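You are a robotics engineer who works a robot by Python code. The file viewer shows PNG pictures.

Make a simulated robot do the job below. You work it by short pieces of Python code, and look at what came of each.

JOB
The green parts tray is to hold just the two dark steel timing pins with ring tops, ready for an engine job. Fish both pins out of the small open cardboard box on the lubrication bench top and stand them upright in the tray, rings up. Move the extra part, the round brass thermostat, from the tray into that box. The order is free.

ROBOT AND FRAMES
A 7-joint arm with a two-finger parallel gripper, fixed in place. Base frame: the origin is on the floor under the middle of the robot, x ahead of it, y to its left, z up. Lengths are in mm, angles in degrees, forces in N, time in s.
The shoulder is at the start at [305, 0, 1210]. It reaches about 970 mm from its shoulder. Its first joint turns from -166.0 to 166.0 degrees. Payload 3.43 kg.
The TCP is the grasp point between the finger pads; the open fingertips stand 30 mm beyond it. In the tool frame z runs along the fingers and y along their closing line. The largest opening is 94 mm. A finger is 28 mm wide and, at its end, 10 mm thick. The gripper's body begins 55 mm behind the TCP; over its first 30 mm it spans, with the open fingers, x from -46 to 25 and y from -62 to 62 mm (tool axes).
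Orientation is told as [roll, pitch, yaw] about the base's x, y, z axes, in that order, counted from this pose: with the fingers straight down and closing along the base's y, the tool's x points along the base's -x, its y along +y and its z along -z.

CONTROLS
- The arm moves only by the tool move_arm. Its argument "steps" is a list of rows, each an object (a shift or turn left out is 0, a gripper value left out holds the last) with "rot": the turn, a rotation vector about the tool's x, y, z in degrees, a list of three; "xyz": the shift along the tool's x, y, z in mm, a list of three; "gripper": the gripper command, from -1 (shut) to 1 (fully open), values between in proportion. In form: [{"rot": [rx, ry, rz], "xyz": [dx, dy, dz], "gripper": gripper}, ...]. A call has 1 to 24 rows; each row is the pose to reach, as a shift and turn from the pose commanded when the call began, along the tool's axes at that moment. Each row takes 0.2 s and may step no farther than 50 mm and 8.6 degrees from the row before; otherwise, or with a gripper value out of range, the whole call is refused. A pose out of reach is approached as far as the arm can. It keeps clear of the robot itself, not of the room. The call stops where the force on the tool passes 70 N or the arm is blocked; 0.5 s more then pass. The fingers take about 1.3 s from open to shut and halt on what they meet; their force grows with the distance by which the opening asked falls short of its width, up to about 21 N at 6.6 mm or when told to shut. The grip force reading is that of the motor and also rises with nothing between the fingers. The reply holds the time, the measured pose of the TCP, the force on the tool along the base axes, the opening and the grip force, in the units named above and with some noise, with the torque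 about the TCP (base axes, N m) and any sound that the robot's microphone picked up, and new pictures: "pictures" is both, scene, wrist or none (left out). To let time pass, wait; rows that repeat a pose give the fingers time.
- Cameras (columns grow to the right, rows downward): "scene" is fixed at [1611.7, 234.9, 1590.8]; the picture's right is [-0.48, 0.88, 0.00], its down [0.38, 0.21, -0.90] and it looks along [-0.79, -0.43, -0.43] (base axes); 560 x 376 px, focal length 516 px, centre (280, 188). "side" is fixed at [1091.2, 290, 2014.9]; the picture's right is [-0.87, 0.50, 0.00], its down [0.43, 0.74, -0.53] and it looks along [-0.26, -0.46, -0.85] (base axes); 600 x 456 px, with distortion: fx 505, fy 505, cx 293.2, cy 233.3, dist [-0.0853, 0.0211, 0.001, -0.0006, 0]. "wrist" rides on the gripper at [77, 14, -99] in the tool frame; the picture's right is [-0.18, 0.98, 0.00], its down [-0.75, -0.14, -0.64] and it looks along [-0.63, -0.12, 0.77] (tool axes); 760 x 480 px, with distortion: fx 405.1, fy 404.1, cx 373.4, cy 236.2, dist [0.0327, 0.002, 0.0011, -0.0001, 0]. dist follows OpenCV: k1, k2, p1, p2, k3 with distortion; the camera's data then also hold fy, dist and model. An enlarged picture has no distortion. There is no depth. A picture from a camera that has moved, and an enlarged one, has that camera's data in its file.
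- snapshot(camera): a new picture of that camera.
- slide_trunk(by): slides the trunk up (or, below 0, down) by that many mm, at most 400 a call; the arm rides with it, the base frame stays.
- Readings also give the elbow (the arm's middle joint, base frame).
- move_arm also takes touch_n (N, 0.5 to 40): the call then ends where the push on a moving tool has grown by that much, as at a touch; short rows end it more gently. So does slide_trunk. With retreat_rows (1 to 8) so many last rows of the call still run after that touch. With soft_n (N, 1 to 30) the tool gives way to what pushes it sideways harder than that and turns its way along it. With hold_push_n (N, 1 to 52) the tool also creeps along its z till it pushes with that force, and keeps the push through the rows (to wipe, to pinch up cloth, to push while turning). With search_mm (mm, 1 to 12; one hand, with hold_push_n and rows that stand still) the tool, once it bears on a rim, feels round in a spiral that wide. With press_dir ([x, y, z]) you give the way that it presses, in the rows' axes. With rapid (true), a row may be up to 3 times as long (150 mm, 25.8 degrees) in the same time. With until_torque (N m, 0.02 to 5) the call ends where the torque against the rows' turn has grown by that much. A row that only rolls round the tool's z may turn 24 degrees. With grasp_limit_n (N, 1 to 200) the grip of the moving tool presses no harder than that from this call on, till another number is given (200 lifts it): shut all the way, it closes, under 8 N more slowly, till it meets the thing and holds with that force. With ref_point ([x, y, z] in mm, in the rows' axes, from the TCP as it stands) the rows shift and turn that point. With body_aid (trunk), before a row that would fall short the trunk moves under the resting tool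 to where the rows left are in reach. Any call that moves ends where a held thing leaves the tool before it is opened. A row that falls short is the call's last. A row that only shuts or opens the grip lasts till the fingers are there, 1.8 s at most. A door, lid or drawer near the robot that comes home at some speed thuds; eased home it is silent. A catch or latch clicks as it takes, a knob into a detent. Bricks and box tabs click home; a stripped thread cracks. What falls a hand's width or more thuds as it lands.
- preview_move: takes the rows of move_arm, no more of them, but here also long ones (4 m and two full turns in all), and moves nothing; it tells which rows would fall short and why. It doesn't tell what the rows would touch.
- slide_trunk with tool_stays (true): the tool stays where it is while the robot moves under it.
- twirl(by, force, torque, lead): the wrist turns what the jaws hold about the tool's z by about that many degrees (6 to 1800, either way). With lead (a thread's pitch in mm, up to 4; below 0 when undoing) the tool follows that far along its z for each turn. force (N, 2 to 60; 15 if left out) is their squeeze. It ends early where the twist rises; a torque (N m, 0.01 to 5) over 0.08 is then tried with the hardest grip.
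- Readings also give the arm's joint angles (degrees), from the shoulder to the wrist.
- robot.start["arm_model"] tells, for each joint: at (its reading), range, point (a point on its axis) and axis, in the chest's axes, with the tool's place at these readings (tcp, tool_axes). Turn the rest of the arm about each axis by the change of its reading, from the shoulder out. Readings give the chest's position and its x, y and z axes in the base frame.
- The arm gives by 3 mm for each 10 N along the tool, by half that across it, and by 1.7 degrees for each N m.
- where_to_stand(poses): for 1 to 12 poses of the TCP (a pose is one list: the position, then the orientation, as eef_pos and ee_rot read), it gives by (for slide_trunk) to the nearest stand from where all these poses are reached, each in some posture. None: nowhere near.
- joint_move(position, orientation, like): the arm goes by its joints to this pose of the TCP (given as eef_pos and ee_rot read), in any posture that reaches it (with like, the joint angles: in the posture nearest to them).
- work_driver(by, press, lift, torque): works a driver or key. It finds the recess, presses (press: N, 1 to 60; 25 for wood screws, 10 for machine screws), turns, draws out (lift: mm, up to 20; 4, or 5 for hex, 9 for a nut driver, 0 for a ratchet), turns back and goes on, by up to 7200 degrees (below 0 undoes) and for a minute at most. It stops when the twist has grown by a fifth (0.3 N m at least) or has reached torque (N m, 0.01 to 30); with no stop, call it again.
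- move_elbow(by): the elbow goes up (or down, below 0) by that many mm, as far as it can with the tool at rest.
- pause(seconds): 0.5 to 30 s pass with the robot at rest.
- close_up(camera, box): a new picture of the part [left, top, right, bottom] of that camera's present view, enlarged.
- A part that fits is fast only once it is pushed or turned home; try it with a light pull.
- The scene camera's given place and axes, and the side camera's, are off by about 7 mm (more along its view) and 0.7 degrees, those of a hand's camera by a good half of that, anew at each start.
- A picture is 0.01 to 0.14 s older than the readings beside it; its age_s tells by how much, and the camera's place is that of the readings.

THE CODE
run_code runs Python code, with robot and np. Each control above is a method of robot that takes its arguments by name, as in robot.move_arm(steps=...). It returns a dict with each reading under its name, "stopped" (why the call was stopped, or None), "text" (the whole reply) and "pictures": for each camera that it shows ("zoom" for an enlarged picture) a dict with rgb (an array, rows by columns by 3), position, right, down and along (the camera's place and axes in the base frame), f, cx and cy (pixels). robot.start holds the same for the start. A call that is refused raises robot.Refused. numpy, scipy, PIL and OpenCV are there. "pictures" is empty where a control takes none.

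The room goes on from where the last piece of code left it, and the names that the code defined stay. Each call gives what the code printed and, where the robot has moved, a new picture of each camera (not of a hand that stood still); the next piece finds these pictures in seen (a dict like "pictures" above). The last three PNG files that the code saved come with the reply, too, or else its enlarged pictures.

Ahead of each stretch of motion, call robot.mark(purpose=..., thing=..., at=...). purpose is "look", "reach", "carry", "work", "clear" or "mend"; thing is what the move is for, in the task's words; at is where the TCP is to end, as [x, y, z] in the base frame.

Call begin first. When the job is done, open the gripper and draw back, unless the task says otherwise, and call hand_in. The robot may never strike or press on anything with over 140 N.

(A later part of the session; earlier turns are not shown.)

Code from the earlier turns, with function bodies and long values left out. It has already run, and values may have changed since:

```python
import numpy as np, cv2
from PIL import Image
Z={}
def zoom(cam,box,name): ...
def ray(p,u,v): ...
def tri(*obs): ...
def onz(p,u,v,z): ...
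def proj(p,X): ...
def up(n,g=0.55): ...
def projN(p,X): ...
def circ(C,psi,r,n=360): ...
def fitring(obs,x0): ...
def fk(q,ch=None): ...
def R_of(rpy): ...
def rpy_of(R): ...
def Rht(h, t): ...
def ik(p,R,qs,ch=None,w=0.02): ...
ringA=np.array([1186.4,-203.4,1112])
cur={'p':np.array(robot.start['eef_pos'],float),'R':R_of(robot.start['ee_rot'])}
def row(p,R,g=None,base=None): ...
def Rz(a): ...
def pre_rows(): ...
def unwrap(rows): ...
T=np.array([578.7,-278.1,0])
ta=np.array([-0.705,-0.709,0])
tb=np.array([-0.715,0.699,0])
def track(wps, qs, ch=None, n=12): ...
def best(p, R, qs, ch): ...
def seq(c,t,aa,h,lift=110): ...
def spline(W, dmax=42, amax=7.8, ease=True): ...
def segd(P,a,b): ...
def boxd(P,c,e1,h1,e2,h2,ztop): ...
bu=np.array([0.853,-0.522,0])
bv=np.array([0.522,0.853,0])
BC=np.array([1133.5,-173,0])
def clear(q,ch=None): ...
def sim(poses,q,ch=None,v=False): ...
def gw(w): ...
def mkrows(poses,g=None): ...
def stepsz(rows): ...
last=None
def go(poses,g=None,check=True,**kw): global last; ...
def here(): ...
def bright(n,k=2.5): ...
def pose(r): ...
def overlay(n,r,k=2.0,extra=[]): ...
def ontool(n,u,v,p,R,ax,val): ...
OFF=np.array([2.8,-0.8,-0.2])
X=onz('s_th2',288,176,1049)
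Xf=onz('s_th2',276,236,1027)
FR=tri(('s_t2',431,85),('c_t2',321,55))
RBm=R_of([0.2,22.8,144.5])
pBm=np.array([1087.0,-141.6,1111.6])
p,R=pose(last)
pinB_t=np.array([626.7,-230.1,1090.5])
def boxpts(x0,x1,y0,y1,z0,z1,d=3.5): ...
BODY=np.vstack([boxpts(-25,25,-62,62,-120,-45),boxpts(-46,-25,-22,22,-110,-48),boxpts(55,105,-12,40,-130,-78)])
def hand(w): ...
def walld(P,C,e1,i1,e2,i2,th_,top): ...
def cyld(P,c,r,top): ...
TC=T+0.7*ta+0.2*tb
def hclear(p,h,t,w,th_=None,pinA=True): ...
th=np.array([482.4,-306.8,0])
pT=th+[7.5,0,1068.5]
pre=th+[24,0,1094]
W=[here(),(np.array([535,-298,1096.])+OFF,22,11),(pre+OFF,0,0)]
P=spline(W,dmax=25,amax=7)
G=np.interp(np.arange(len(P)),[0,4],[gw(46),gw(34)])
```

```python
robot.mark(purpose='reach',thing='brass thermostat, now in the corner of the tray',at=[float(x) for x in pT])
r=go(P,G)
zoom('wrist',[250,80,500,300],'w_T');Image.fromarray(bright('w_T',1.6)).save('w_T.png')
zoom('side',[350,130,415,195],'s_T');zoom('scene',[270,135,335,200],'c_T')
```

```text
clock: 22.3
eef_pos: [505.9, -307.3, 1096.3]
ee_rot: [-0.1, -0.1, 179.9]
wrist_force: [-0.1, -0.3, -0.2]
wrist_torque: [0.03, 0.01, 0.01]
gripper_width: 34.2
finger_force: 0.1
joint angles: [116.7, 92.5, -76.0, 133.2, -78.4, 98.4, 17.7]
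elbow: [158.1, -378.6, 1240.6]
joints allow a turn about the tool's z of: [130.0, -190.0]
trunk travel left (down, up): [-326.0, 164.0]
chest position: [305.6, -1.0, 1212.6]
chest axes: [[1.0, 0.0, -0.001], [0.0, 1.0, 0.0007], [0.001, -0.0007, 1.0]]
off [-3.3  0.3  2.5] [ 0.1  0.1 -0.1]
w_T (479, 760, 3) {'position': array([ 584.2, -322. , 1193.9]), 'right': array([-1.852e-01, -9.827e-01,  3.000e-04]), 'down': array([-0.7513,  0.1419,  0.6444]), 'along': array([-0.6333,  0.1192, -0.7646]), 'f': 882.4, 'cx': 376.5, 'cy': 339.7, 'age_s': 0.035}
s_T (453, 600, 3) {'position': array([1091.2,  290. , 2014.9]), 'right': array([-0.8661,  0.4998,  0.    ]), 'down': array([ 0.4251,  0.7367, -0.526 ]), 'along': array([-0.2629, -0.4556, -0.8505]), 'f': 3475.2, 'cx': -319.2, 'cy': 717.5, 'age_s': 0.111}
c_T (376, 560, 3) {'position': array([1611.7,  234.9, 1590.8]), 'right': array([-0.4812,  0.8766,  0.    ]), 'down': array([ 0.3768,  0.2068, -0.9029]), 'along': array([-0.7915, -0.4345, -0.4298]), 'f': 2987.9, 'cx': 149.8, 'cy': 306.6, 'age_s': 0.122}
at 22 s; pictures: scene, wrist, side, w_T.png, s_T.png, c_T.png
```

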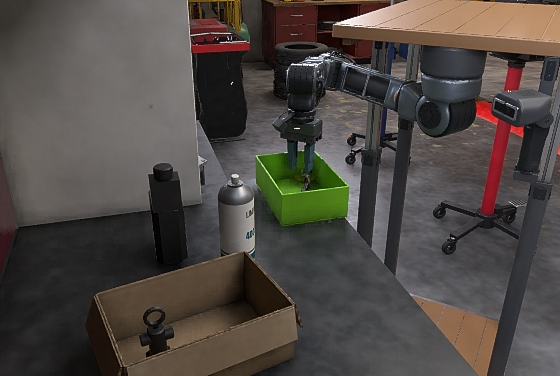

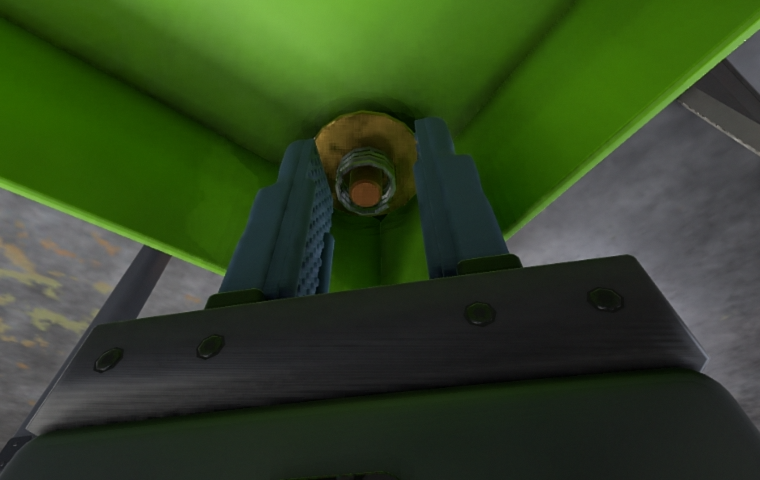

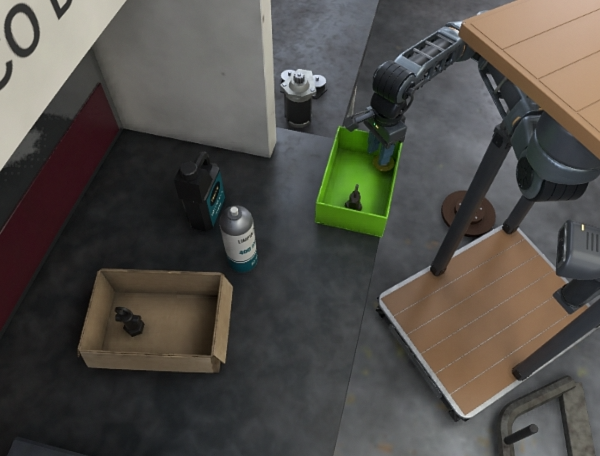

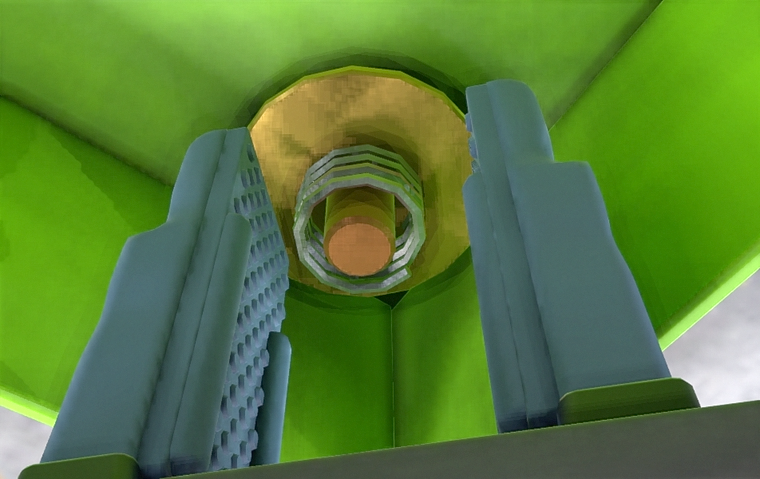

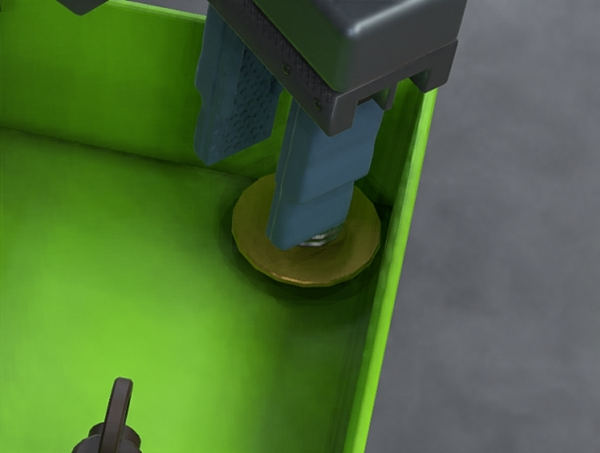

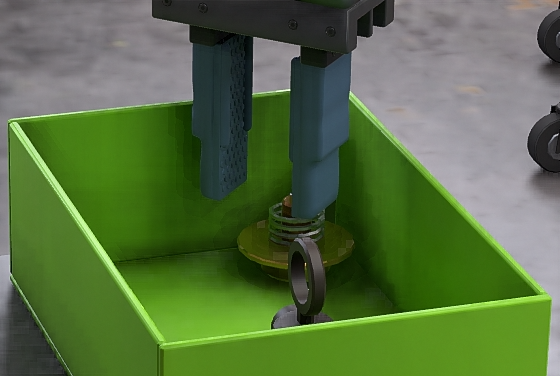

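```python
p,R=pose(last)
f1=ontool('w_T',246,127,p,R,2,36);f2=ontool('w_T',467,86,p,R,2,36);print('tips (wrist)',f1,f2)
for z in(1045,1047,1049,1051):
    a=onz('w_T',360,247,z);fl=onz('w_T',361,181,z-22)
    print(z,'top',a,R.T@(a-p),'flange',fl,'dia',np.linalg.norm(onz('w_T',353,67,z-22)-onz('w_T',373,296,z-22)),'spring',np.linalg.norm(onz('w_T',294,238,z-3)-onz('w_T',426,228,z-3)))
for nm,o in [('L inner front',[('c_T',219,200),('s_T',208,165)]),('R outer front',[('c_T',310,220),('s_T',284,251)])]:
    Y,e=tri(*o);print(nm,Y,e,(R.T@(Y-p)).round(1))
print('flange fixed',tri(('c_T',296,243),('s_T',306,228)))
Z['w2']=seen['wrist']
print('wall tops inner',[onz('w2',u,v,1090) for u,v in[(0,178),(222,268),(506,232),(750,20)]])
print('corner',onz('w_T',392,307,1015))
```

```text
tips (wrist) [ 16.6 -18.7  36. ] [17.  17.9 36. ]
1045 top [ 485.6 -300.1 1045. ] [-20.22296916  -7.07495087  51.34780023] flange [ 488.1 -300.5 1023. ] dia 57.81323377912705 spring 27.124896313165884
1047 top [ 487.  -300.3 1047. ] [-18.82611502  -6.88088985  49.34501746] flange [ 489.3 -300.7 1025. ] dia 57.20559413204267 spring 26.726765610526115
1049 top [ 488.3 -300.6 1049. ] [-17.52908604  -6.5866543   47.34223408] flange [ 490.4 -301.  1027. ] dia 56.59796816141022 spring 26.32869157402242
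1051 top [ 489.6 -300.9 1051. ] [-16.23205706  -6.29241875  45.3394507 ] flange [ 491.5 -301.2 1029. ] dia 55.891054740450194 spring 26.02037663063313
L inner front [ 513.4 -332.  1055.6] [0.4, 0.4] [ 7.6 24.8 40.6]
R outer front [ 512.2 -286.7 1054.7] [0.8, 0.8] [  6.3 -20.5  41.6]
flange fixed (array([ 482.4, -307.8, 1027.3]), [0.6, 0.6])
wall tops inner [array([ 540.3, -203. , 1090. ]), array([ 493.6, -249.9, 1090. ]), array([ 491.8, -349.3, 1090. ]), array([ 545.3, -401.1, 1090. ])]
corner [ 446.1 -300.1 1015. ]
at 22 s; pictures: none, as the robot has not moved
```

```python
c0=cur['p'].copy()
robot.mark(purpose='reach',thing='brass thermostat, by its spring',at=[float(x) for x in p+[-8.7,6,-25]])
r=go([(c0+d,0,0) for d in np.array([(0,3.5,-1.5),(-1,6,-6),(-3,6,-13),(-6,6,-20),(-8,6,-24),(-8.7,6,-25)])],None,touch_n=4)
zoom('wrist',[250,80,500,300],'w_T2');Image.fromarray(bright('w_T2',1.6)).save('w_T2.png')
zoom('scene',[275,150,330,200],'c_T2');Image.fromarray(bright('c_T2',1.8)).save('c_T2.png')
```

```text
clock: 23.9
eef_pos: [499.0, -301.4, 1070.8]
ee_rot: [-0.1, 0.0, 180.0]
wrist_force: [-0.2, 0.2, -0.4]
wrist_torque: [-0.01, 0.02, 0.0]
gripper_width: 34.2
finger_force: 0.0
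joint angles: [118.1, 90.6, -78.8, 135.5, -81.5, 97.3, 18.0]
elbow: [150.2, -374.0, 1226.1]
joints allow a turn about the tool's z of: [150.0, -190.0]
trunk travel left (down, up): [-326.0, 164.0]
chest position: [305.5, -1.0, 1212.6]
chest axes: [[1.0, 0.0, -0.001], [0.0, 1.0, 0.0007], [0.001, -0.0007, 1.0]]
off [-1.5  0.2  2. ] [ 0.1 -0.  -0. ]
w_T2 (479, 760, 3) {'position': array([ 575.8, -316. , 1169.2]), 'right': array([-0.1847, -0.9828, -0.0039]), 'down': array([-0.7533,  0.139 ,  0.6428]), 'along': array([-0.6311,  0.1216, -0.7661]), 'f': 882.4, 'cx': 376.5, 'cy': 339.7, 'age_s': 0.05}
c_T2 (376, 560, 3) {'position': array([1611.7,  234.9, 1590.8]), 'right': array([-0.4812,  0.8766,  0.    ]), 'down': array([ 0.3768,  0.2068, -0.9029]), 'along': array([-0.7915, -0.4345, -0.4298]), 'f': 3884.3, 'cx': 110.8, 'cy': 285.8, 'age_s': 0.104}
at 24 s; pictures: scene, wrist, side, w_T2.png, c_T2.png
```

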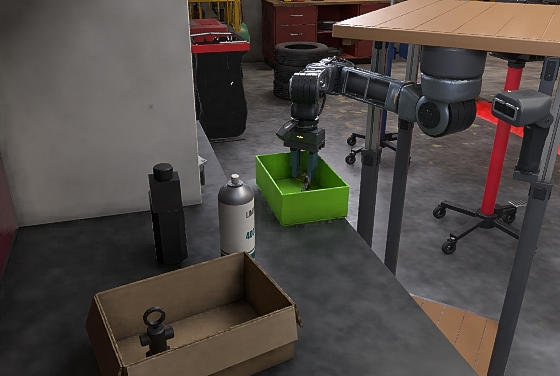

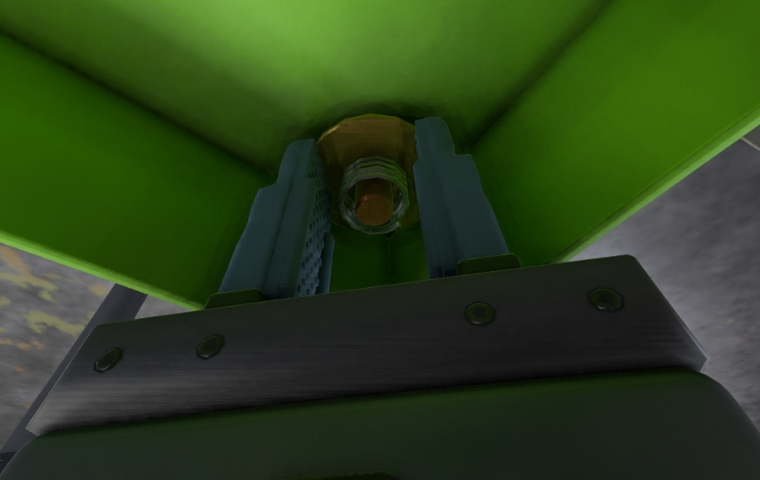

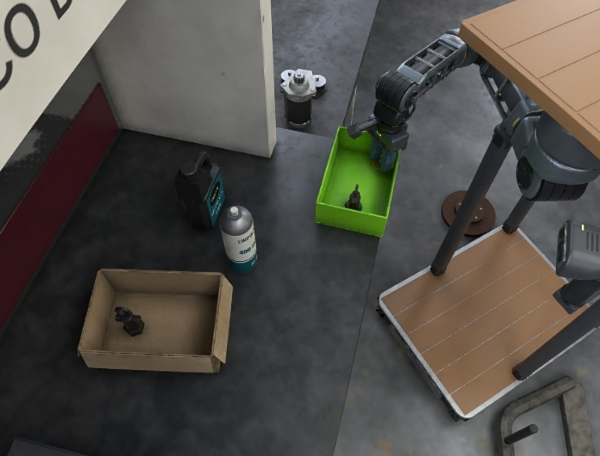

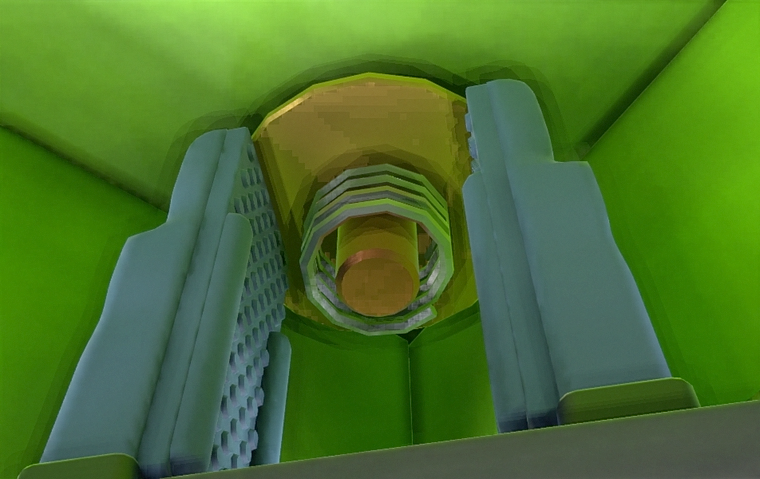

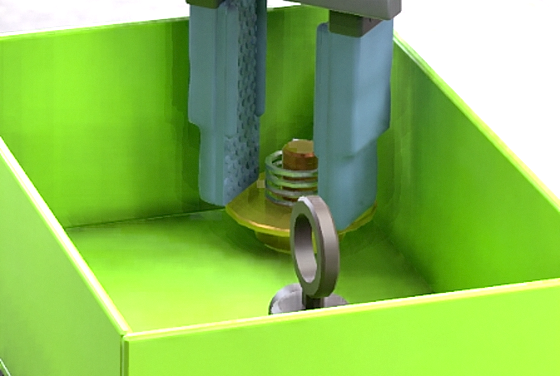

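```python
p,R=pose(last)
print(ontool('w_T2',246,127,p,R,2,36),ontool('w_T2',287,270,p,R,2,36),ontool('w_T2',467,86,p,R,2,36),[ontool('w_T2',378,283,p,R,2,z) for z in(16,18,20)])
c0=cur['p'].copy()
robot.mark(purpose='reach',thing='grip the brass thermostat',at=[float(x) for x in p])
r=go([(c0+[-1,0,0],0,0),(c0+[-2,0,0],0,0),(c0+[-2,0,0],0,0)],-1)
zoom('wrist',[250,80,500,300],'w_T3');Image.fromarray(bright('w_T3',1.6)).save('w_T3.png')
```

```text
[ 15.2 -19.4  36. ] [-14.2 -19.9  36. ] [15.5 17.4 36. ] [array([-5.8, -1.1, 16. ]), array([-7.2, -1.4, 18. ]), array([-8.7, -1.6, 20. ])]
clock: 25.3
eef_pos: [496.7, -301.2, 1070.5]
ee_rot: [-0.2, -0.1, 180.0]
wrist_force: [0.2, 0.6, 3.1]
wrist_torque: [-0.01, -0.03, -0.04]
gripper_width: 13.1
finger_force: 21.5
joint angles: [118.3, 90.6, -78.9, 135.6, -81.5, 97.3, 17.9]
elbow: [148.7, -373.7, 1228.4]
joints allow a turn about the tool's z of: [150.0, -190.0]
trunk travel left (down, up): [-326.0, 164.0]
chest position: [305.5, -0.9, 1212.6]
chest axes: [[1.0, 0.0, -0.001], [0.0, 1.0, 0.0007], [0.001, -0.0007, 1.0]]
off [-1.8  0.4  1.7] [ 0.2  0.1 -0. ]
w_T3 (479, 760, 3) {'position': array([ 574.4, -315.4, 1169.7]), 'right': array([-0.1851, -0.9827, -0.0027]), 'down': array([-0.7523,  0.1399,  0.6437]), 'along': array([-0.6323,  0.1212, -0.7653]), 'f': 882.4, 'cx': 376.5, 'cy': 339.7, 'age_s': 0.048}
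at 25 s; pictures: scene, wrist, side, w_T3.png
```

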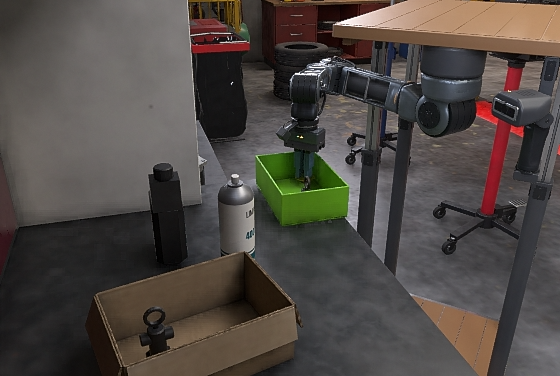

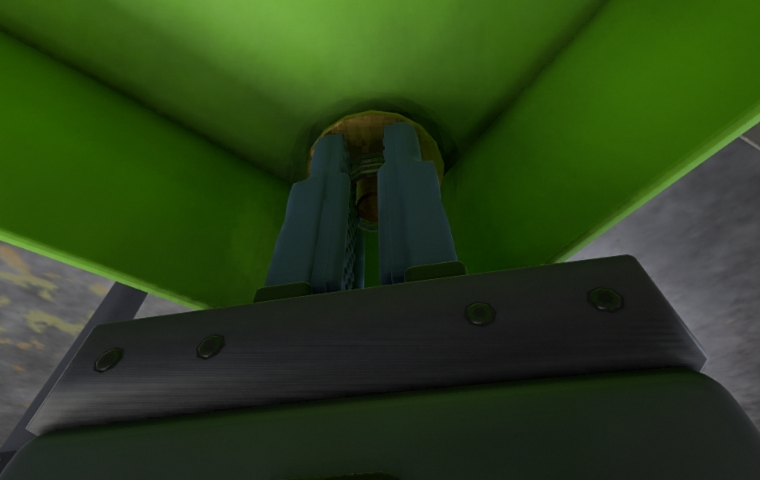

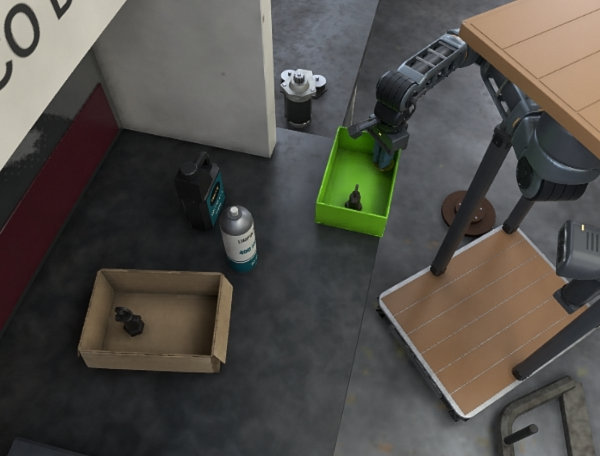

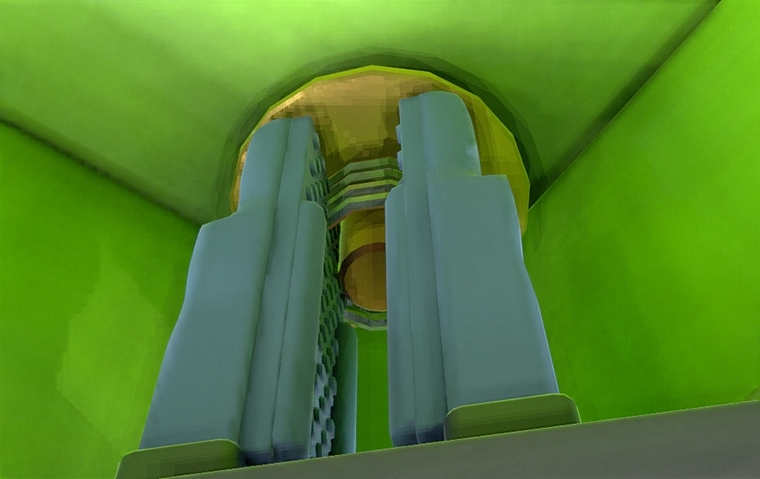

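```python
for t in(12,14,16,18,20):
  for u in(-50,-42,-34,-26):
    R=Rht(-31.5,t);tip=BC+u*bu-4*bv
    z=1020.5+50*np.cos(np.radians(t))+20.5*np.sin(np.radians(t))
    p_=tip-36*R[:,2];p_[2]=z
    wr=p_-205*R[:,2]
    print(t,u,p_.round(),'wrist d',round(np.linalg.norm(wr-[305.5,0,1211])),round(np.linalg.norm(wr+[-15,8,110]-[305.5,0,1211])),hclear(p_-[0,0,3],-31.5,t,30))
```

```text
12 -50 [1082. -146. 1074.] wrist d 754 755 {'box': 5.3, 'pinA': 43.8}
12 -42 [1089. -151. 1074.] wrist d 761 762 {'box': 12.9, 'pinA': 41.6}
12 -34 [1096. -155. 1074.] wrist d 768 769 {'box': 14.5, 'pinA': 39.9}
12 -26 [1103. -159. 1074.] wrist d 776 777 {'box': 14.5, 'pinA': 38.2}
14 -50 [1081. -146. 1074.] wrist d 746 747 {'box': 1.9, 'pinA': 48.7}
14 -42 [1088. -150. 1074.] wrist d 753 754 {'box': 9.7, 'pinA': 45.9}
14 -34 [1095. -154. 1074.] wrist d 761 762 {'box': 14.5, 'pinA': 43.9}
14 -26 [1102. -158. 1074.] wrist d 768 769 {'box': 14.5, 'pinA': 42.0}
16 -50 [1080. -145. 1074.] wrist d 738 740 {'box': 0.0, 'pinA': 53.6}
16 -42 [1087. -149. 1074.] wrist d 746 747 {'box': 6.3, 'pinA': 50.3}
16 -34 [1094. -153. 1074.] wrist d 753 754 {'box': 14.0, 'pinA': 47.9}
16 -26 [1101. -158. 1074.] wrist d 760 761 {'box': 14.5, 'pinA': 45.7}
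18 -50 [1079. -144. 1074.] wrist d 731 732 {'box': 0.0, 'pinA': 58.5}
18 -42 [1086. -149. 1074.] wrist d 738 739 {'box': 3.0, 'pinA': 54.8}
18 -34 [1093. -153. 1074.] wrist d 745 746 {'box': 10.5, 'pinA': 52.0}
18 -26 [1100. -157. 1074.] wrist d 753 753 {'box': 14.5, 'pinA': 47.3}
20 -50 [1078. -144. 1074.] wrist d 723 724 {'box': 0.0}
20 -42 [1085. -148. 1074.] wrist d 731 731 {'box': 0.1, 'pinA': 59.4}
20 -34 [1092. -152. 1074.] wrist d 738 739 {'box': 7.1, 'pinA': 55.4}
20 -26 [1099. -156. 1074.] wrist d 745 746 {'box': 14.5, 'pinA': 47.4}
at 25 s; pictures: none, as the robot has not moved
```

```python
tT=17;hT=-31.5;RT=Rht(hT,tT)
dT=BC-35*bu-2*bv-36*RT[:,2];dT[2]=1074.3
c0=cur['p'].copy()
OFF=np.array([2.3,-0.4,-1.2])
W=[here(),(c0+[12,1,22],0,0),(c0+[50,18,100],0,1),([640,-215,1200],-3,4),([780,-120,1210],-10,8),([920,-88,1210],-19,12),(dT+OFF+[-22,12,120],-30,16.5),(dT+OFF+[0,0,70],hT,tT),(dT+OFF+[0,0,14],hT,tT)]
P=spline(W,dmax=45,amax=7.5);print(len(P),stepsz(mkrows(P)))
def thc(p_,h,t):
    R=Rht(h,t);a=np.linspace(0,6.28,30);Q=np.vstack([np.c_[-6.5+27*np.cos(a),27*np.sin(a),np.full(30,40)],np.c_[-6.5+14*np.cos(a),14*np.sin(a),np.full(30,50)]])@R.T+p_
    return [round(float(x)) for x in (walld(Q,TC+[7,6.9,0],ta,116.8,tb,77.2,3,1096).min(),cyld(Q,pinB_t,20,1107).min(),cyld(Q,[916,-239],34,1217).min(),walld(Q,BC,bu,120,bv,80.5,5,1119).min())]
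for p_,h,t in P:print((p_-OFF).round(),round(h),round(t),thc(p_-OFF,h,t),{k:v for k,v in hclear(p_-OFF,h,t,14).items() if 'tray' not in k})
q,m=sim(P,np.array(last['joint angles']));print(q.round(),m)
print(robot.preview_move(steps=mkrows(P))['text'] if len(P)<=24 else 'long')
```

```text
21 (np.float64(44.6), np.float64(3.3), np.float64(3.3))
[ 505. -301. 1086.] 0 0 [8, 100, 361, 472] {}
[ 519. -298. 1116.] 0 0 [16, 86, 347, 457] {}
[ 535. -289. 1156.] 0 1 [30, 68, 329, 439] {}
[ 566. -271. 1182.] 0 2 [55, 47, 296, 405] {'pinB': 52.5}
[ 599. -244. 1194.] -1 3 [68, 37, 260, 367] {'pinB': 51.0}
[ 634. -217. 1201.] -3 4 [63, 42, 225, 330] {'pinB': 56.9}
[ 670. -190. 1205.] -4 5 [58, 52, 194, 293] {}
[ 704. -163. 1208.] -6 6 [66, 80, 166, 259] {}
[ 741. -137. 1210.] -8 7 [92, 116, 143, 227] {}
[ 781. -118. 1211.] -10 8 [123, 156, 121, 193] {}
[ 824. -104. 1211.] -13 9 [158, 196, 103, 159] {}
[ 867.  -93. 1211.] -16 11 [193, 238, 93, 130] {}
[ 911.  -88. 1211.] -19 12 [227, 279, 90, 99] {}
[ 955.  -93. 1210.] -22 13 [259, 317, 90, 67] {}
[ 998. -106. 1208.] -25 14 [289, 352, 96, 42] {'box': 55.8}
[1038. -123. 1203.] -28 16 [318, 386, 109, 31] {'box': 45.9}
[1077. -141. 1190.] -30 17 [347, 418, 130, 42] {}
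[1093. -151. 1151.] -31 17 [358, 431, 140, 52] {'box': 59.9}
[1094. -151. 1117.] -32 17 [358, 431, 141, 52] {'box': 34.9, 'pinA': 55.7}
[1094. -151. 1097.] -32 17 [358, 431, 141, 52] {'box': 19.6, 'pinA': 55.7}
[1094. -151. 1088.] -32 17 [358, 431, 141, 52] {'box': 16.2, 'pinA': 55.7}
[ 23.  98. -98.  30. -90.  79.  39.] [103. 162. 239. 238.]
every row is in reach
at 25 s; pictures: scene, wrist, side
```

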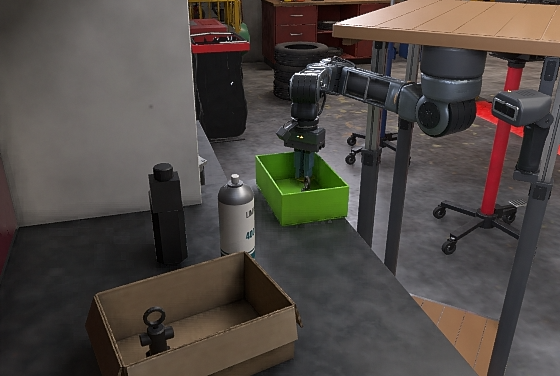

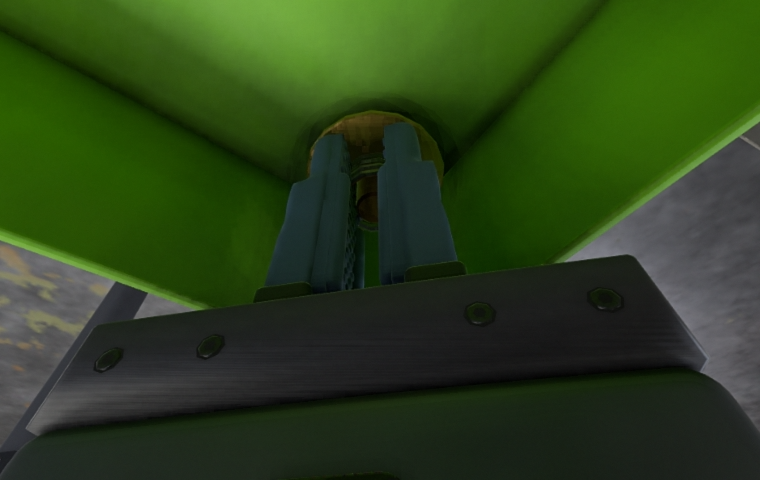

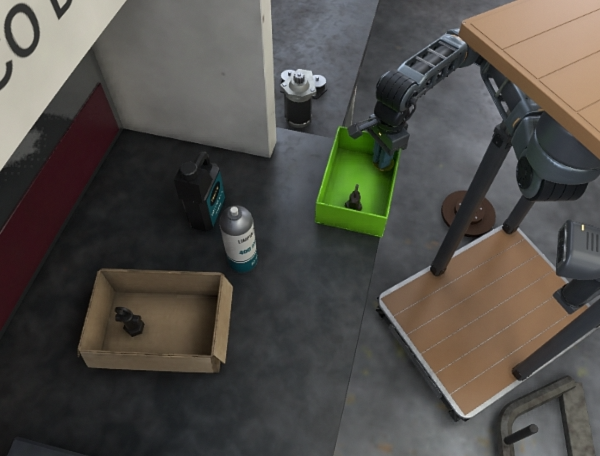

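```python
W=[here(),(c0+[12,1,22],0,0),(c0+[50,18,100],0,1),([640,-215,1200],-3,4),([780,-120,1210],-10,8),([920,-88,1210],-19,12),(dT+OFF+[-22,12,122],-30,16.5),(dT+OFF+[0,0,72],hT,tT),(dT+OFF+[0,0,24],hT,tT)]
P=spline(W,dmax=43,amax=7.5);print(len(P),stepsz(mkrows(P)))
robot.mark(purpose='carry',thing='brass thermostat to the cardboard box',at=[float(x) for x in dT])
r=go(P,-1)
zoom('scene',[170,225,320,350],'c_T4');Image.fromarray(bright('c_T4',2)).save('c_T4.png')
zoom('side',[130,240,260,380],'s_T4');Image.fromarray(bright('s_T4',1.6)).save('s_T4.png')
```

```text
22 (np.float64(41.9), np.float64(3.1), np.float64(3.1))
clock: 30.2
eef_pos: [1093.7, -150.3, 1097.0]
ee_rot: [-0.2, 16.7, 148.7]
wrist_force: [-0.2, 0.4, -1.6]
wrist_torque: [0.01, -0.01, -0.02]
gripper_width: 13.1
finger_force: 20.9
joint angles: [24.8, 98.7, -96.8, 33.3, -90.3, 80.6, 40.2]
elbow: [682.4, -133.5, 1269.2]
joints allow a turn about the tool's z of: [130.0, -210.0]
trunk travel left (down, up): [-326.0, 164.0]
chest position: [306.8, -0.4, 1210.2]
chest axes: [[1.0, 0.0001, -0.0019], [-0.0001, 1.0, 0.0002], [0.0019, -0.0002, 1.0]]
off [-2.2  1.  -0.1] [0.32 0.16 0.26]
c_T4 (376, 560, 3) {'position': array([1611.7,  234.9, 1590.8]), 'right': array([-0.4812,  0.8766,  0.    ]), 'down': array([ 0.3768,  0.2068, -0.9029]), 'along': array([-0.7915, -0.4345, -0.4298]), 'f': 1553.7, 'cx': 385.3, 'cy': -111.3, 'age_s': 0.073}
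s_T4 (453, 600, 3) {'position': array([1091.2,  290. , 2014.9]), 'right': array([-0.8661,  0.4998,  0.    ]), 'down': array([ 0.4251,  0.7367, -0.526 ]), 'along': array([-0.2629, -0.4556, -0.8505]), 'f': 1609.6, 'cx': 616.8, 'cy': -21.3, 'age_s': 0.062}
at 30 s; pictures: scene, wrist, side, c_T4.png, s_T4.png
```

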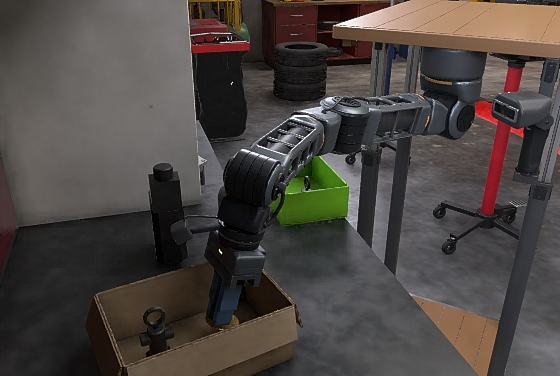

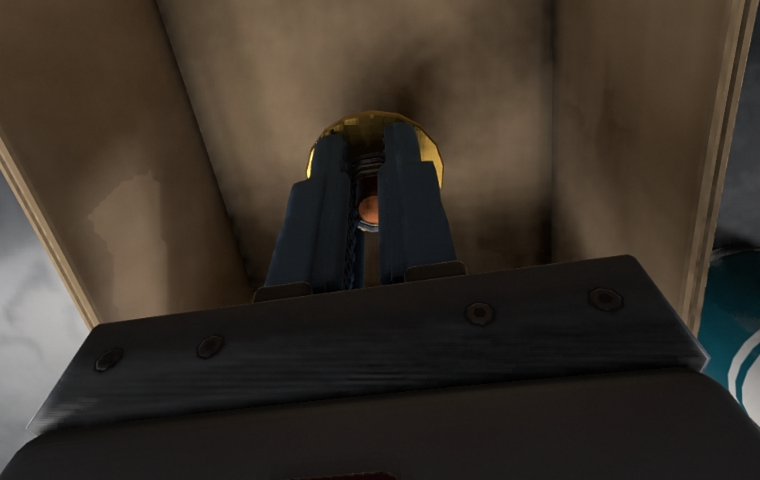

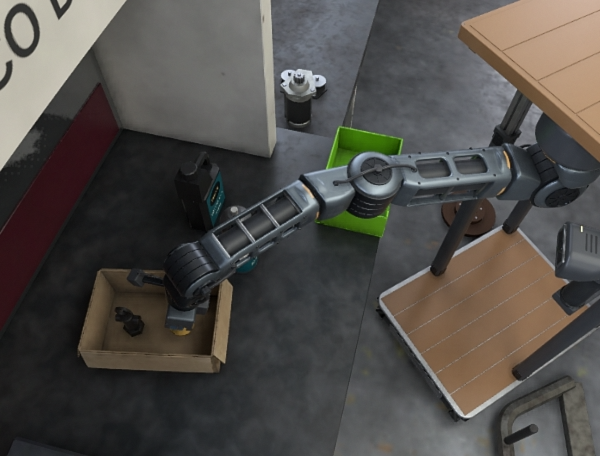

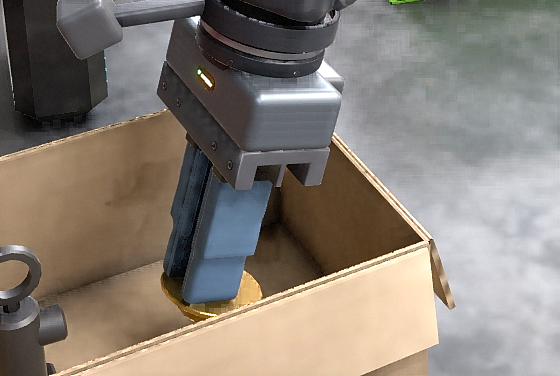

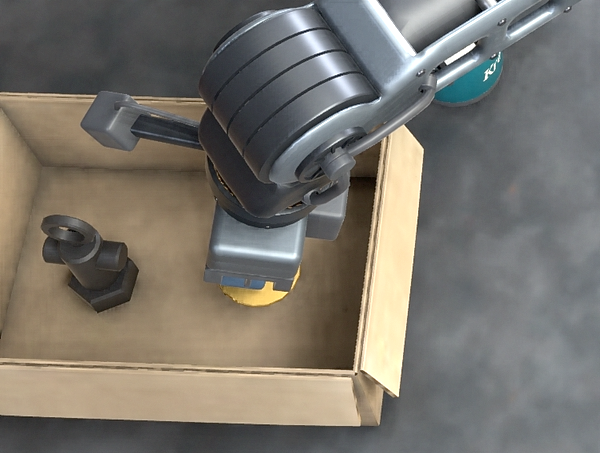

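```python
c0=cur['p'].copy()
zs=[1092,1087,1083,1080,1078,1076,1074,1072,1070,1068]
r=go([(np.array([c0[0],c0[1],z]),hT,tT) for z in zs],-1,touch_n=2.2)
zoom('wrist',[250,80,500,300],'w_T5');Image.fromarray(bright('w_T5',2)).save('w_T5.png')
zoom('side',[130,240,260,380],'s_T5');Image.fromarray(bright('s_T5',1.6)).save('s_T5.png')
```

```text
clock: 32.4
eef_pos: [1094.5, -149.4, 1077.5]
ee_rot: [-0.2, 16.7, 148.7]
wrist_force: [-0.7, 0.3, -0.9]
wrist_torque: [0.0, -0.02, 0.01]
gripper_width: 13.1
finger_force: 21.3
joint angles: [25.3, 97.3, -97.3, 34.6, -90.8, 79.1, 41.2]
elbow: [682.4, -135.9, 1260.1]
joints allow a turn about the tool's z of: [130.0, -210.0]
trunk travel left (down, up): [-327.0, 163.0]
chest position: [306.7, -0.4, 1210.2]
chest axes: [[1.0, 0.0, -0.0018], [0.0, 1.0, 0.0002], [0.0018, -0.0002, 1.0]]
stopped in row 8: the force on the tool changed by as much as was asked; the commanded pose now lies on the row's line, as far along as the tool got
off [-1.4  1.9  9.5] [0.32 0.16 0.26]
w_T5 (479, 760, 3) {'position': array([1125.3, -185. , 1193.6]), 'right': array([-0.6627, -0.747 , -0.0524]), 'down': array([-0.6996,  0.5926,  0.3993]), 'along': array([-0.2672,  0.3013, -0.9153]), 'f': 882.4, 'cx': 376.5, 'cy': 339.7, 'age_s': 0.047}
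s_T5 (453, 600, 3) {'position': array([1091.2,  290. , 2014.9]), 'right': array([-0.8661,  0.4998,  0.    ]), 'down': array([ 0.4251,  0.7367, -0.526 ]), 'along': array([-0.2629, -0.4556, -0.8505]), 'f': 1609.6, 'cx': 616.8, 'cy': -21.3, 'age_s': 0.123}
at 32 s; pictures: scene, wrist, side, w_T5.png, s_T5.png
```

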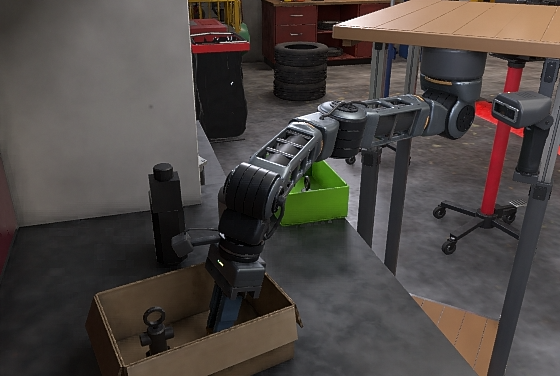

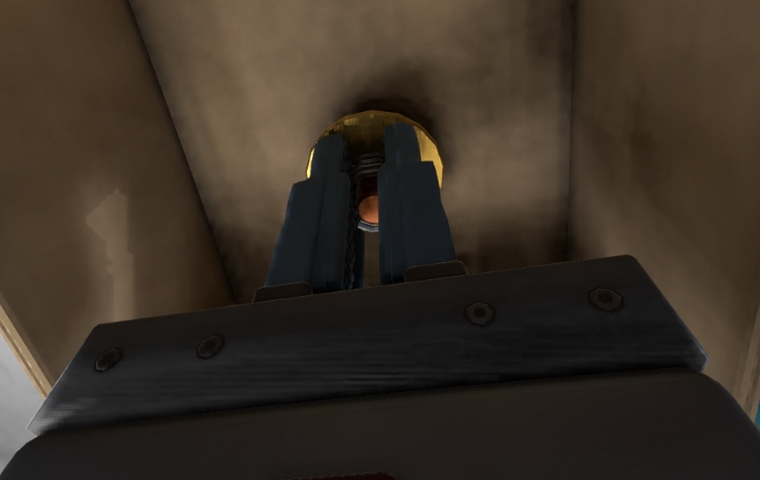

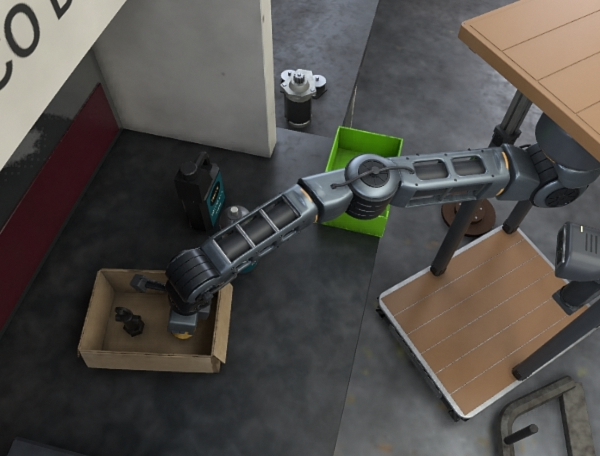

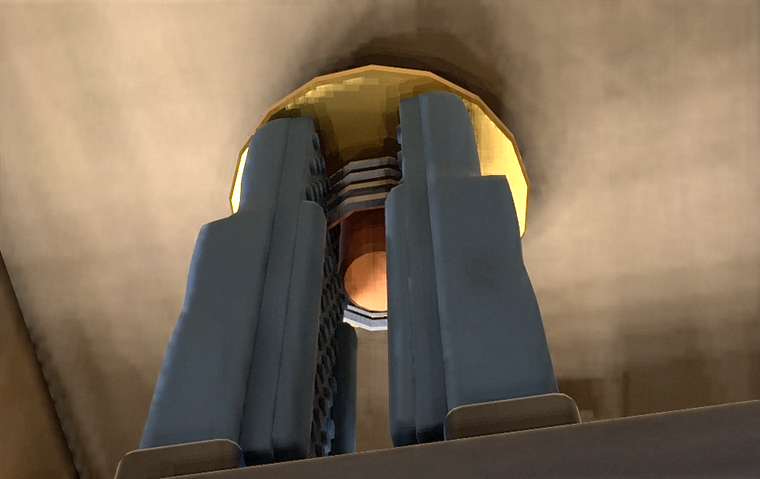

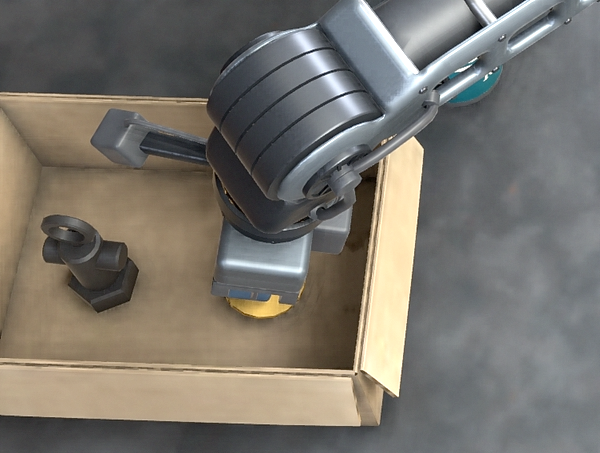

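```python
cur['R']=Rht(hT,tT);cur['p']=np.array([c0[0],c0[1],1077.0])
OFF=np.array([2.0,-1.0,-0.3])
ringA=np.array([1186.4,-205.3,1112]);hA=-36.5;tA=52;RA=Rht(hA,tA)
pA=ringA-25.5*RA[:,2];preA=pA-38*RA[:,2]
c0=cur['p'].copy()
W=[here(),(c0+[2,-1,30],hT,19),(c0+[18,-10,66],-33.5,34),(preA+OFF,hA,tA)]
P=spline(W,dmax=28,amax=6.5);print(len(P),stepsz(mkrows(P)))
thB=dT+RT@np.array([-6.5,0,45]);print(thB)
for p_,h,t in P:print((p_-OFF).round(),round(h),round(t),hclear(p_-OFF,h,t,40))
print(hclear(pA,hA,tA,40))
print(robot.preview_move(steps=mkrows(P+[(pA+OFF,hA,tA),(pA+OFF+[-4,2,60],hA,tA),(pA+OFF+[-20,12,125],hA,tA)]))['text'])
```

```text
9 (np.float64(21.8), np.float64(6.2), np.float64(6.2))
[1099.54459574 -154.56303306 1029.3658699 ]
[1094. -150. 1088.] -32 17 {'box': 16.1, 'pinA': 58.2}
[1096. -151. 1108.] -32 19 {'box': 26.1, 'pinA': 55.4}
[1102. -155. 1129.] -32 25 {'box': 40.0, 'pinA': 47.5}
[1108. -158. 1140.] -33 31 {'box': 45.6, 'pinA': 44.5}
[1117. -163. 1146.] -34 37 {'box': 46.7, 'pinA': 35.3}
[1128. -168. 1149.] -35 43 {'box': 46.2, 'pinA': 23.3}
[1137. -172. 1151.] -36 48 {'box': 44.8, 'pinA': 16.5}
[1143. -174. 1151.] -36 51 {'box': 42.5, 'pinA': 13.7}
[1146. -176. 1151.] -36 52 {'box': 41.3, 'pinA': 12.3}
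{'box': 20.8, 'pinA': 4.0}
every row is in reach
at 32 s; pictures: scene, wrist, side
```

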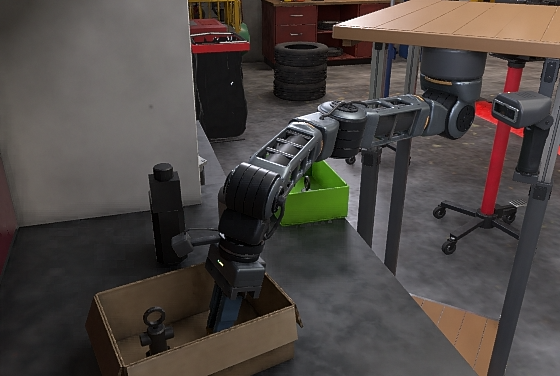

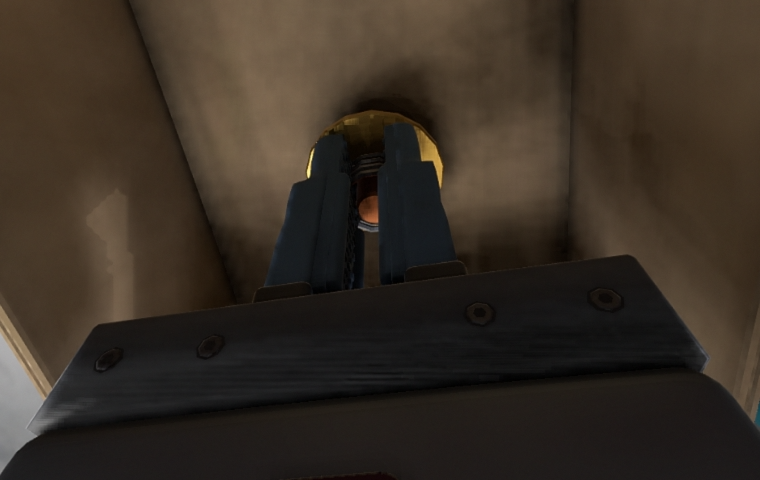

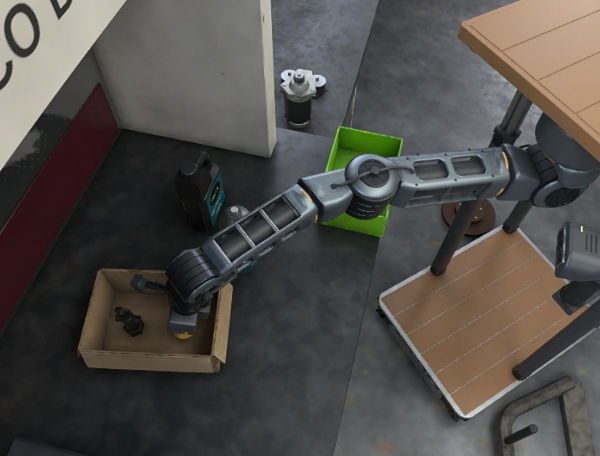

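```python
robot.mark(purpose='clear',thing='brass thermostat, set in the box',at=[float(x) for x in c0-OFF])
r=go([(c0,hT,tT)],gw(40))
robot.mark(purpose='reach',thing='ring of the far timing pin',at=[float(x) for x in pA])
r=go(P,gw(40))
zoom('wrist',[250,40,500,260],'w_A');overlay('w_A',last,2.5,[circ(ringA,hA,15.8)])
zoom('scene',[120,255,260,365],'c_A2');overlay('c_A2',last,2.2,[circ(ringA,hA,15.8)])
```

```text
clock: 33.1
eef_pos: [1094.1, -150.0, 1076.6]
ee_rot: [-0.2, 16.6, 148.7]
wrist_force: [-1.3, -0.2, 0.0]
mean force: [-0.05, -0.22, 0.48]
wrist_torque: [0.02, 0.0, 0.02]
gripper_width: 39.9
finger_force: 0.0
joint angles: [25.6, 97.3, -97.2, 35.0, -90.8, 79.2, 41.3]
elbow: [684.1, -139.4, 1257.0]
joints allow a turn about the tool's z of: [130.0, -210.0]
trunk travel left (down, up): [-327.0, 163.0]
chest position: [306.7, -0.4, 1210.2]
chest axes: [[1.0, 0.0, -0.0018], [0.0, 1.0, 0.0002], [0.0018, -0.0002, 1.0]]
off [-1.8  1.3 -0.4] [0.37 0.24 0.26]
clock: 35.2
eef_pos: [1146.8, -174.1, 1148.9]
ee_rot: [0.4, 51.7, 143.9]
wrist_force: [0.5, 0.9, -0.3]
wrist_torque: [0.02, 0.03, -0.01]
gripper_width: 39.9
finger_force: 0.1
joint angles: [29.6, 103.7, -107.7, 51.9, -116.6, 60.4, 71.1]
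elbow: [666.7, -162.0, 1296.8]
joints allow a turn about the tool's z of: [110.0, -240.0]
trunk travel left (down, up): [-327.0, 163.0]
chest position: [306.7, -0.4, 1210.2]
chest axes: [[1.0, 0.0, -0.0018], [0.0, 1.0, 0.0001], [0.0018, -0.0001, 1.0]]
off [-1.4  2.4 -1.9] [-0.02  0.39  0.09]
w_A (479, 760, 3) {'position': array([1115. , -168.9, 1271.3]), 'right': array([-0.675 , -0.7248, -0.1379]), 'down': array([-0.699 ,  0.6881, -0.1946]), 'along': array([ 0.236 , -0.035 , -0.9712]), 'f': 884.6, 'cx': 376.5, 'cy': 426.8, 'age_s': 0.037}
c_A2 (376, 560, 3) {'position': array([1611.7,  234.9, 1590.8]), 'right': array([-0.4812,  0.8766,  0.    ]), 'down': array([ 0.3768,  0.2068, -0.9029]), 'along': array([-0.7915, -0.4345, -0.4298]), 'f': 1765.6, 'cx': 587.6, 'cy': -229.0, 'age_s': 0.058}
at 35 s; pictures: scene, wrist, side, w_A_o.png, c_A2.png, c_A2_o.png
```

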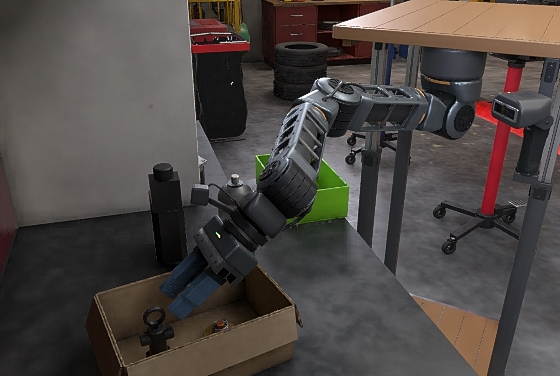

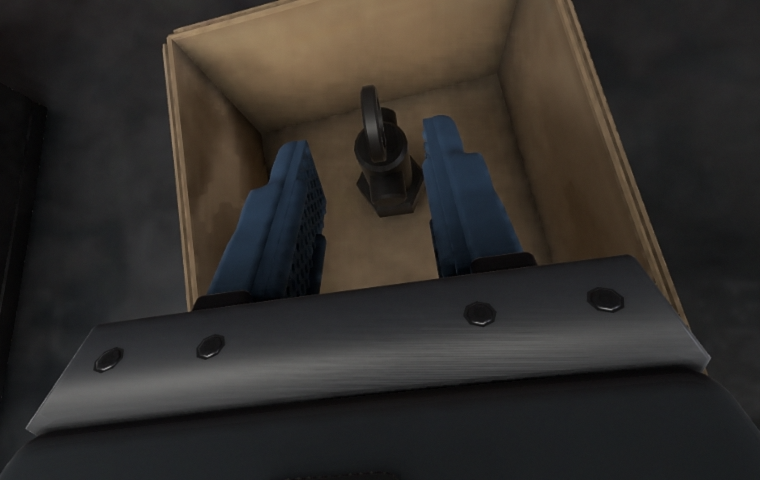

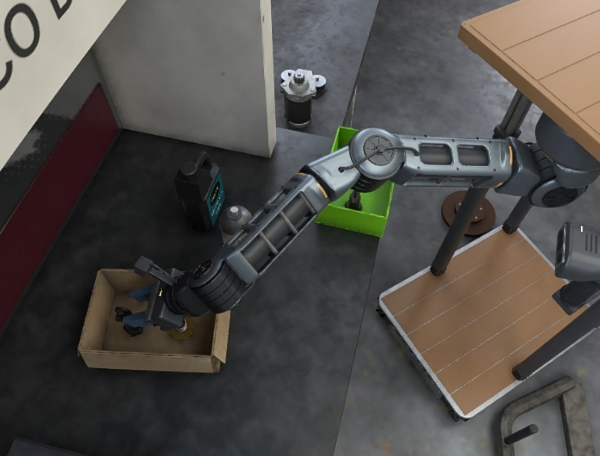

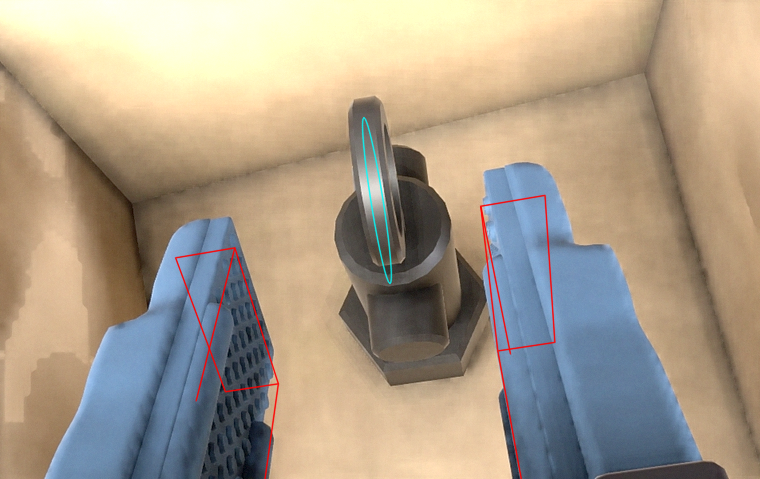

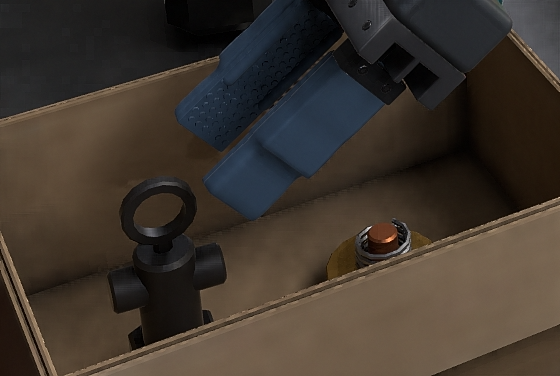

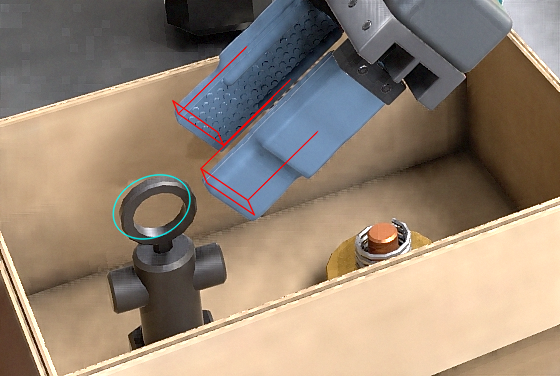

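```python
p,R=pose(last)
f1=ontool('w_A',231,216,p,R,2,36);f1b=ontool('w_A',273,350,p,R,2,36);f2=ontool('w_A',484,172,p,R,2,36);print(f1,f1b,f2)
fc=np.array([(f1[0]+f1b[0])/2,(f1[1]+f2[1])/2,0]);print('finger offset in wrist cam',fc)
for z in(1109,1112,1115):
    a=onz('w_A',367,98,z);b=onz('w_A',388,264,z);d=a-b
    print(z,(a+b)/2,np.linalg.norm(d).round(1),np.degrees(np.arctan2(d[1],d[0])).round(1),(R.T@((a+b)/2-p)-fc).round(1))
# scene camera: finger reference
Q=np.array([[14,-30.7,36],[-14,-30.7,36],[14,21.3,36],[-14,21.3,36]])@R.T+p
print(projN('c_A2',Q).round())
X,e=tri(('w_A',377.5,181),('c_A2',158,211));print(X,e,(R.T@(X-p)).round(1))
```

```text
[ 16.7 -20.5  36. ] [-10.7 -20.5  36. ] [16.7 21.4 36. ]
finger offset in wrist cam [3.   0.45 0.  ]
1109 [1191.3 -209.3 1109. ] 36.5 -36.3 [ 0.8  1.3 69.2]
1112 [1189.9  -208.55 1112.  ] 35.7 -36.2 [ 2.2  1.5 66.1]
1115 [1188.5 -207.8 1115. ] 35.0 -36.4 [ 3.6  1.8 63.1]
[[196. 194.]
 [244. 226.]
 [167. 122.]
 [212. 153.]]
[1187.5 -205.1 1112.1] [3.5, 3.5] [ 2.8  0.6 63. ]
at 35 s; pictures: none, as the robot has not moved
```

```python
zoom('scene',[135,278,205,335],'c_A3');overlay('c_A3',last,2.4)
Q=np.array([[14,-30.0,30],[-14,-30.0,30],[14,20,30],[-14,20,30],[14,30,30],[14,-20,30]])@R.T+p
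print(projN('c_A3',Q).round())
```

```text
c_A3 (376, 560, 3) {'position': array([1611.7,  234.9, 1590.8]), 'right': array([-0.4812,  0.8766,  0.    ]), 'down': array([ 0.3768,  0.2068, -0.9029]), 'along': array([-0.7915, -0.4345, -0.4298]), 'f': 3407.3, 'cx': 1005.6, 'cy': -593.7, 'age_s': 0.058}
[[271. 201.]
 [362. 262.]
 [215.  67.]
 [302. 128.]
 [204.  42.]
 [259. 173.]]
at 35 s; pictures: c_A3.png, c_A3_o.png
```

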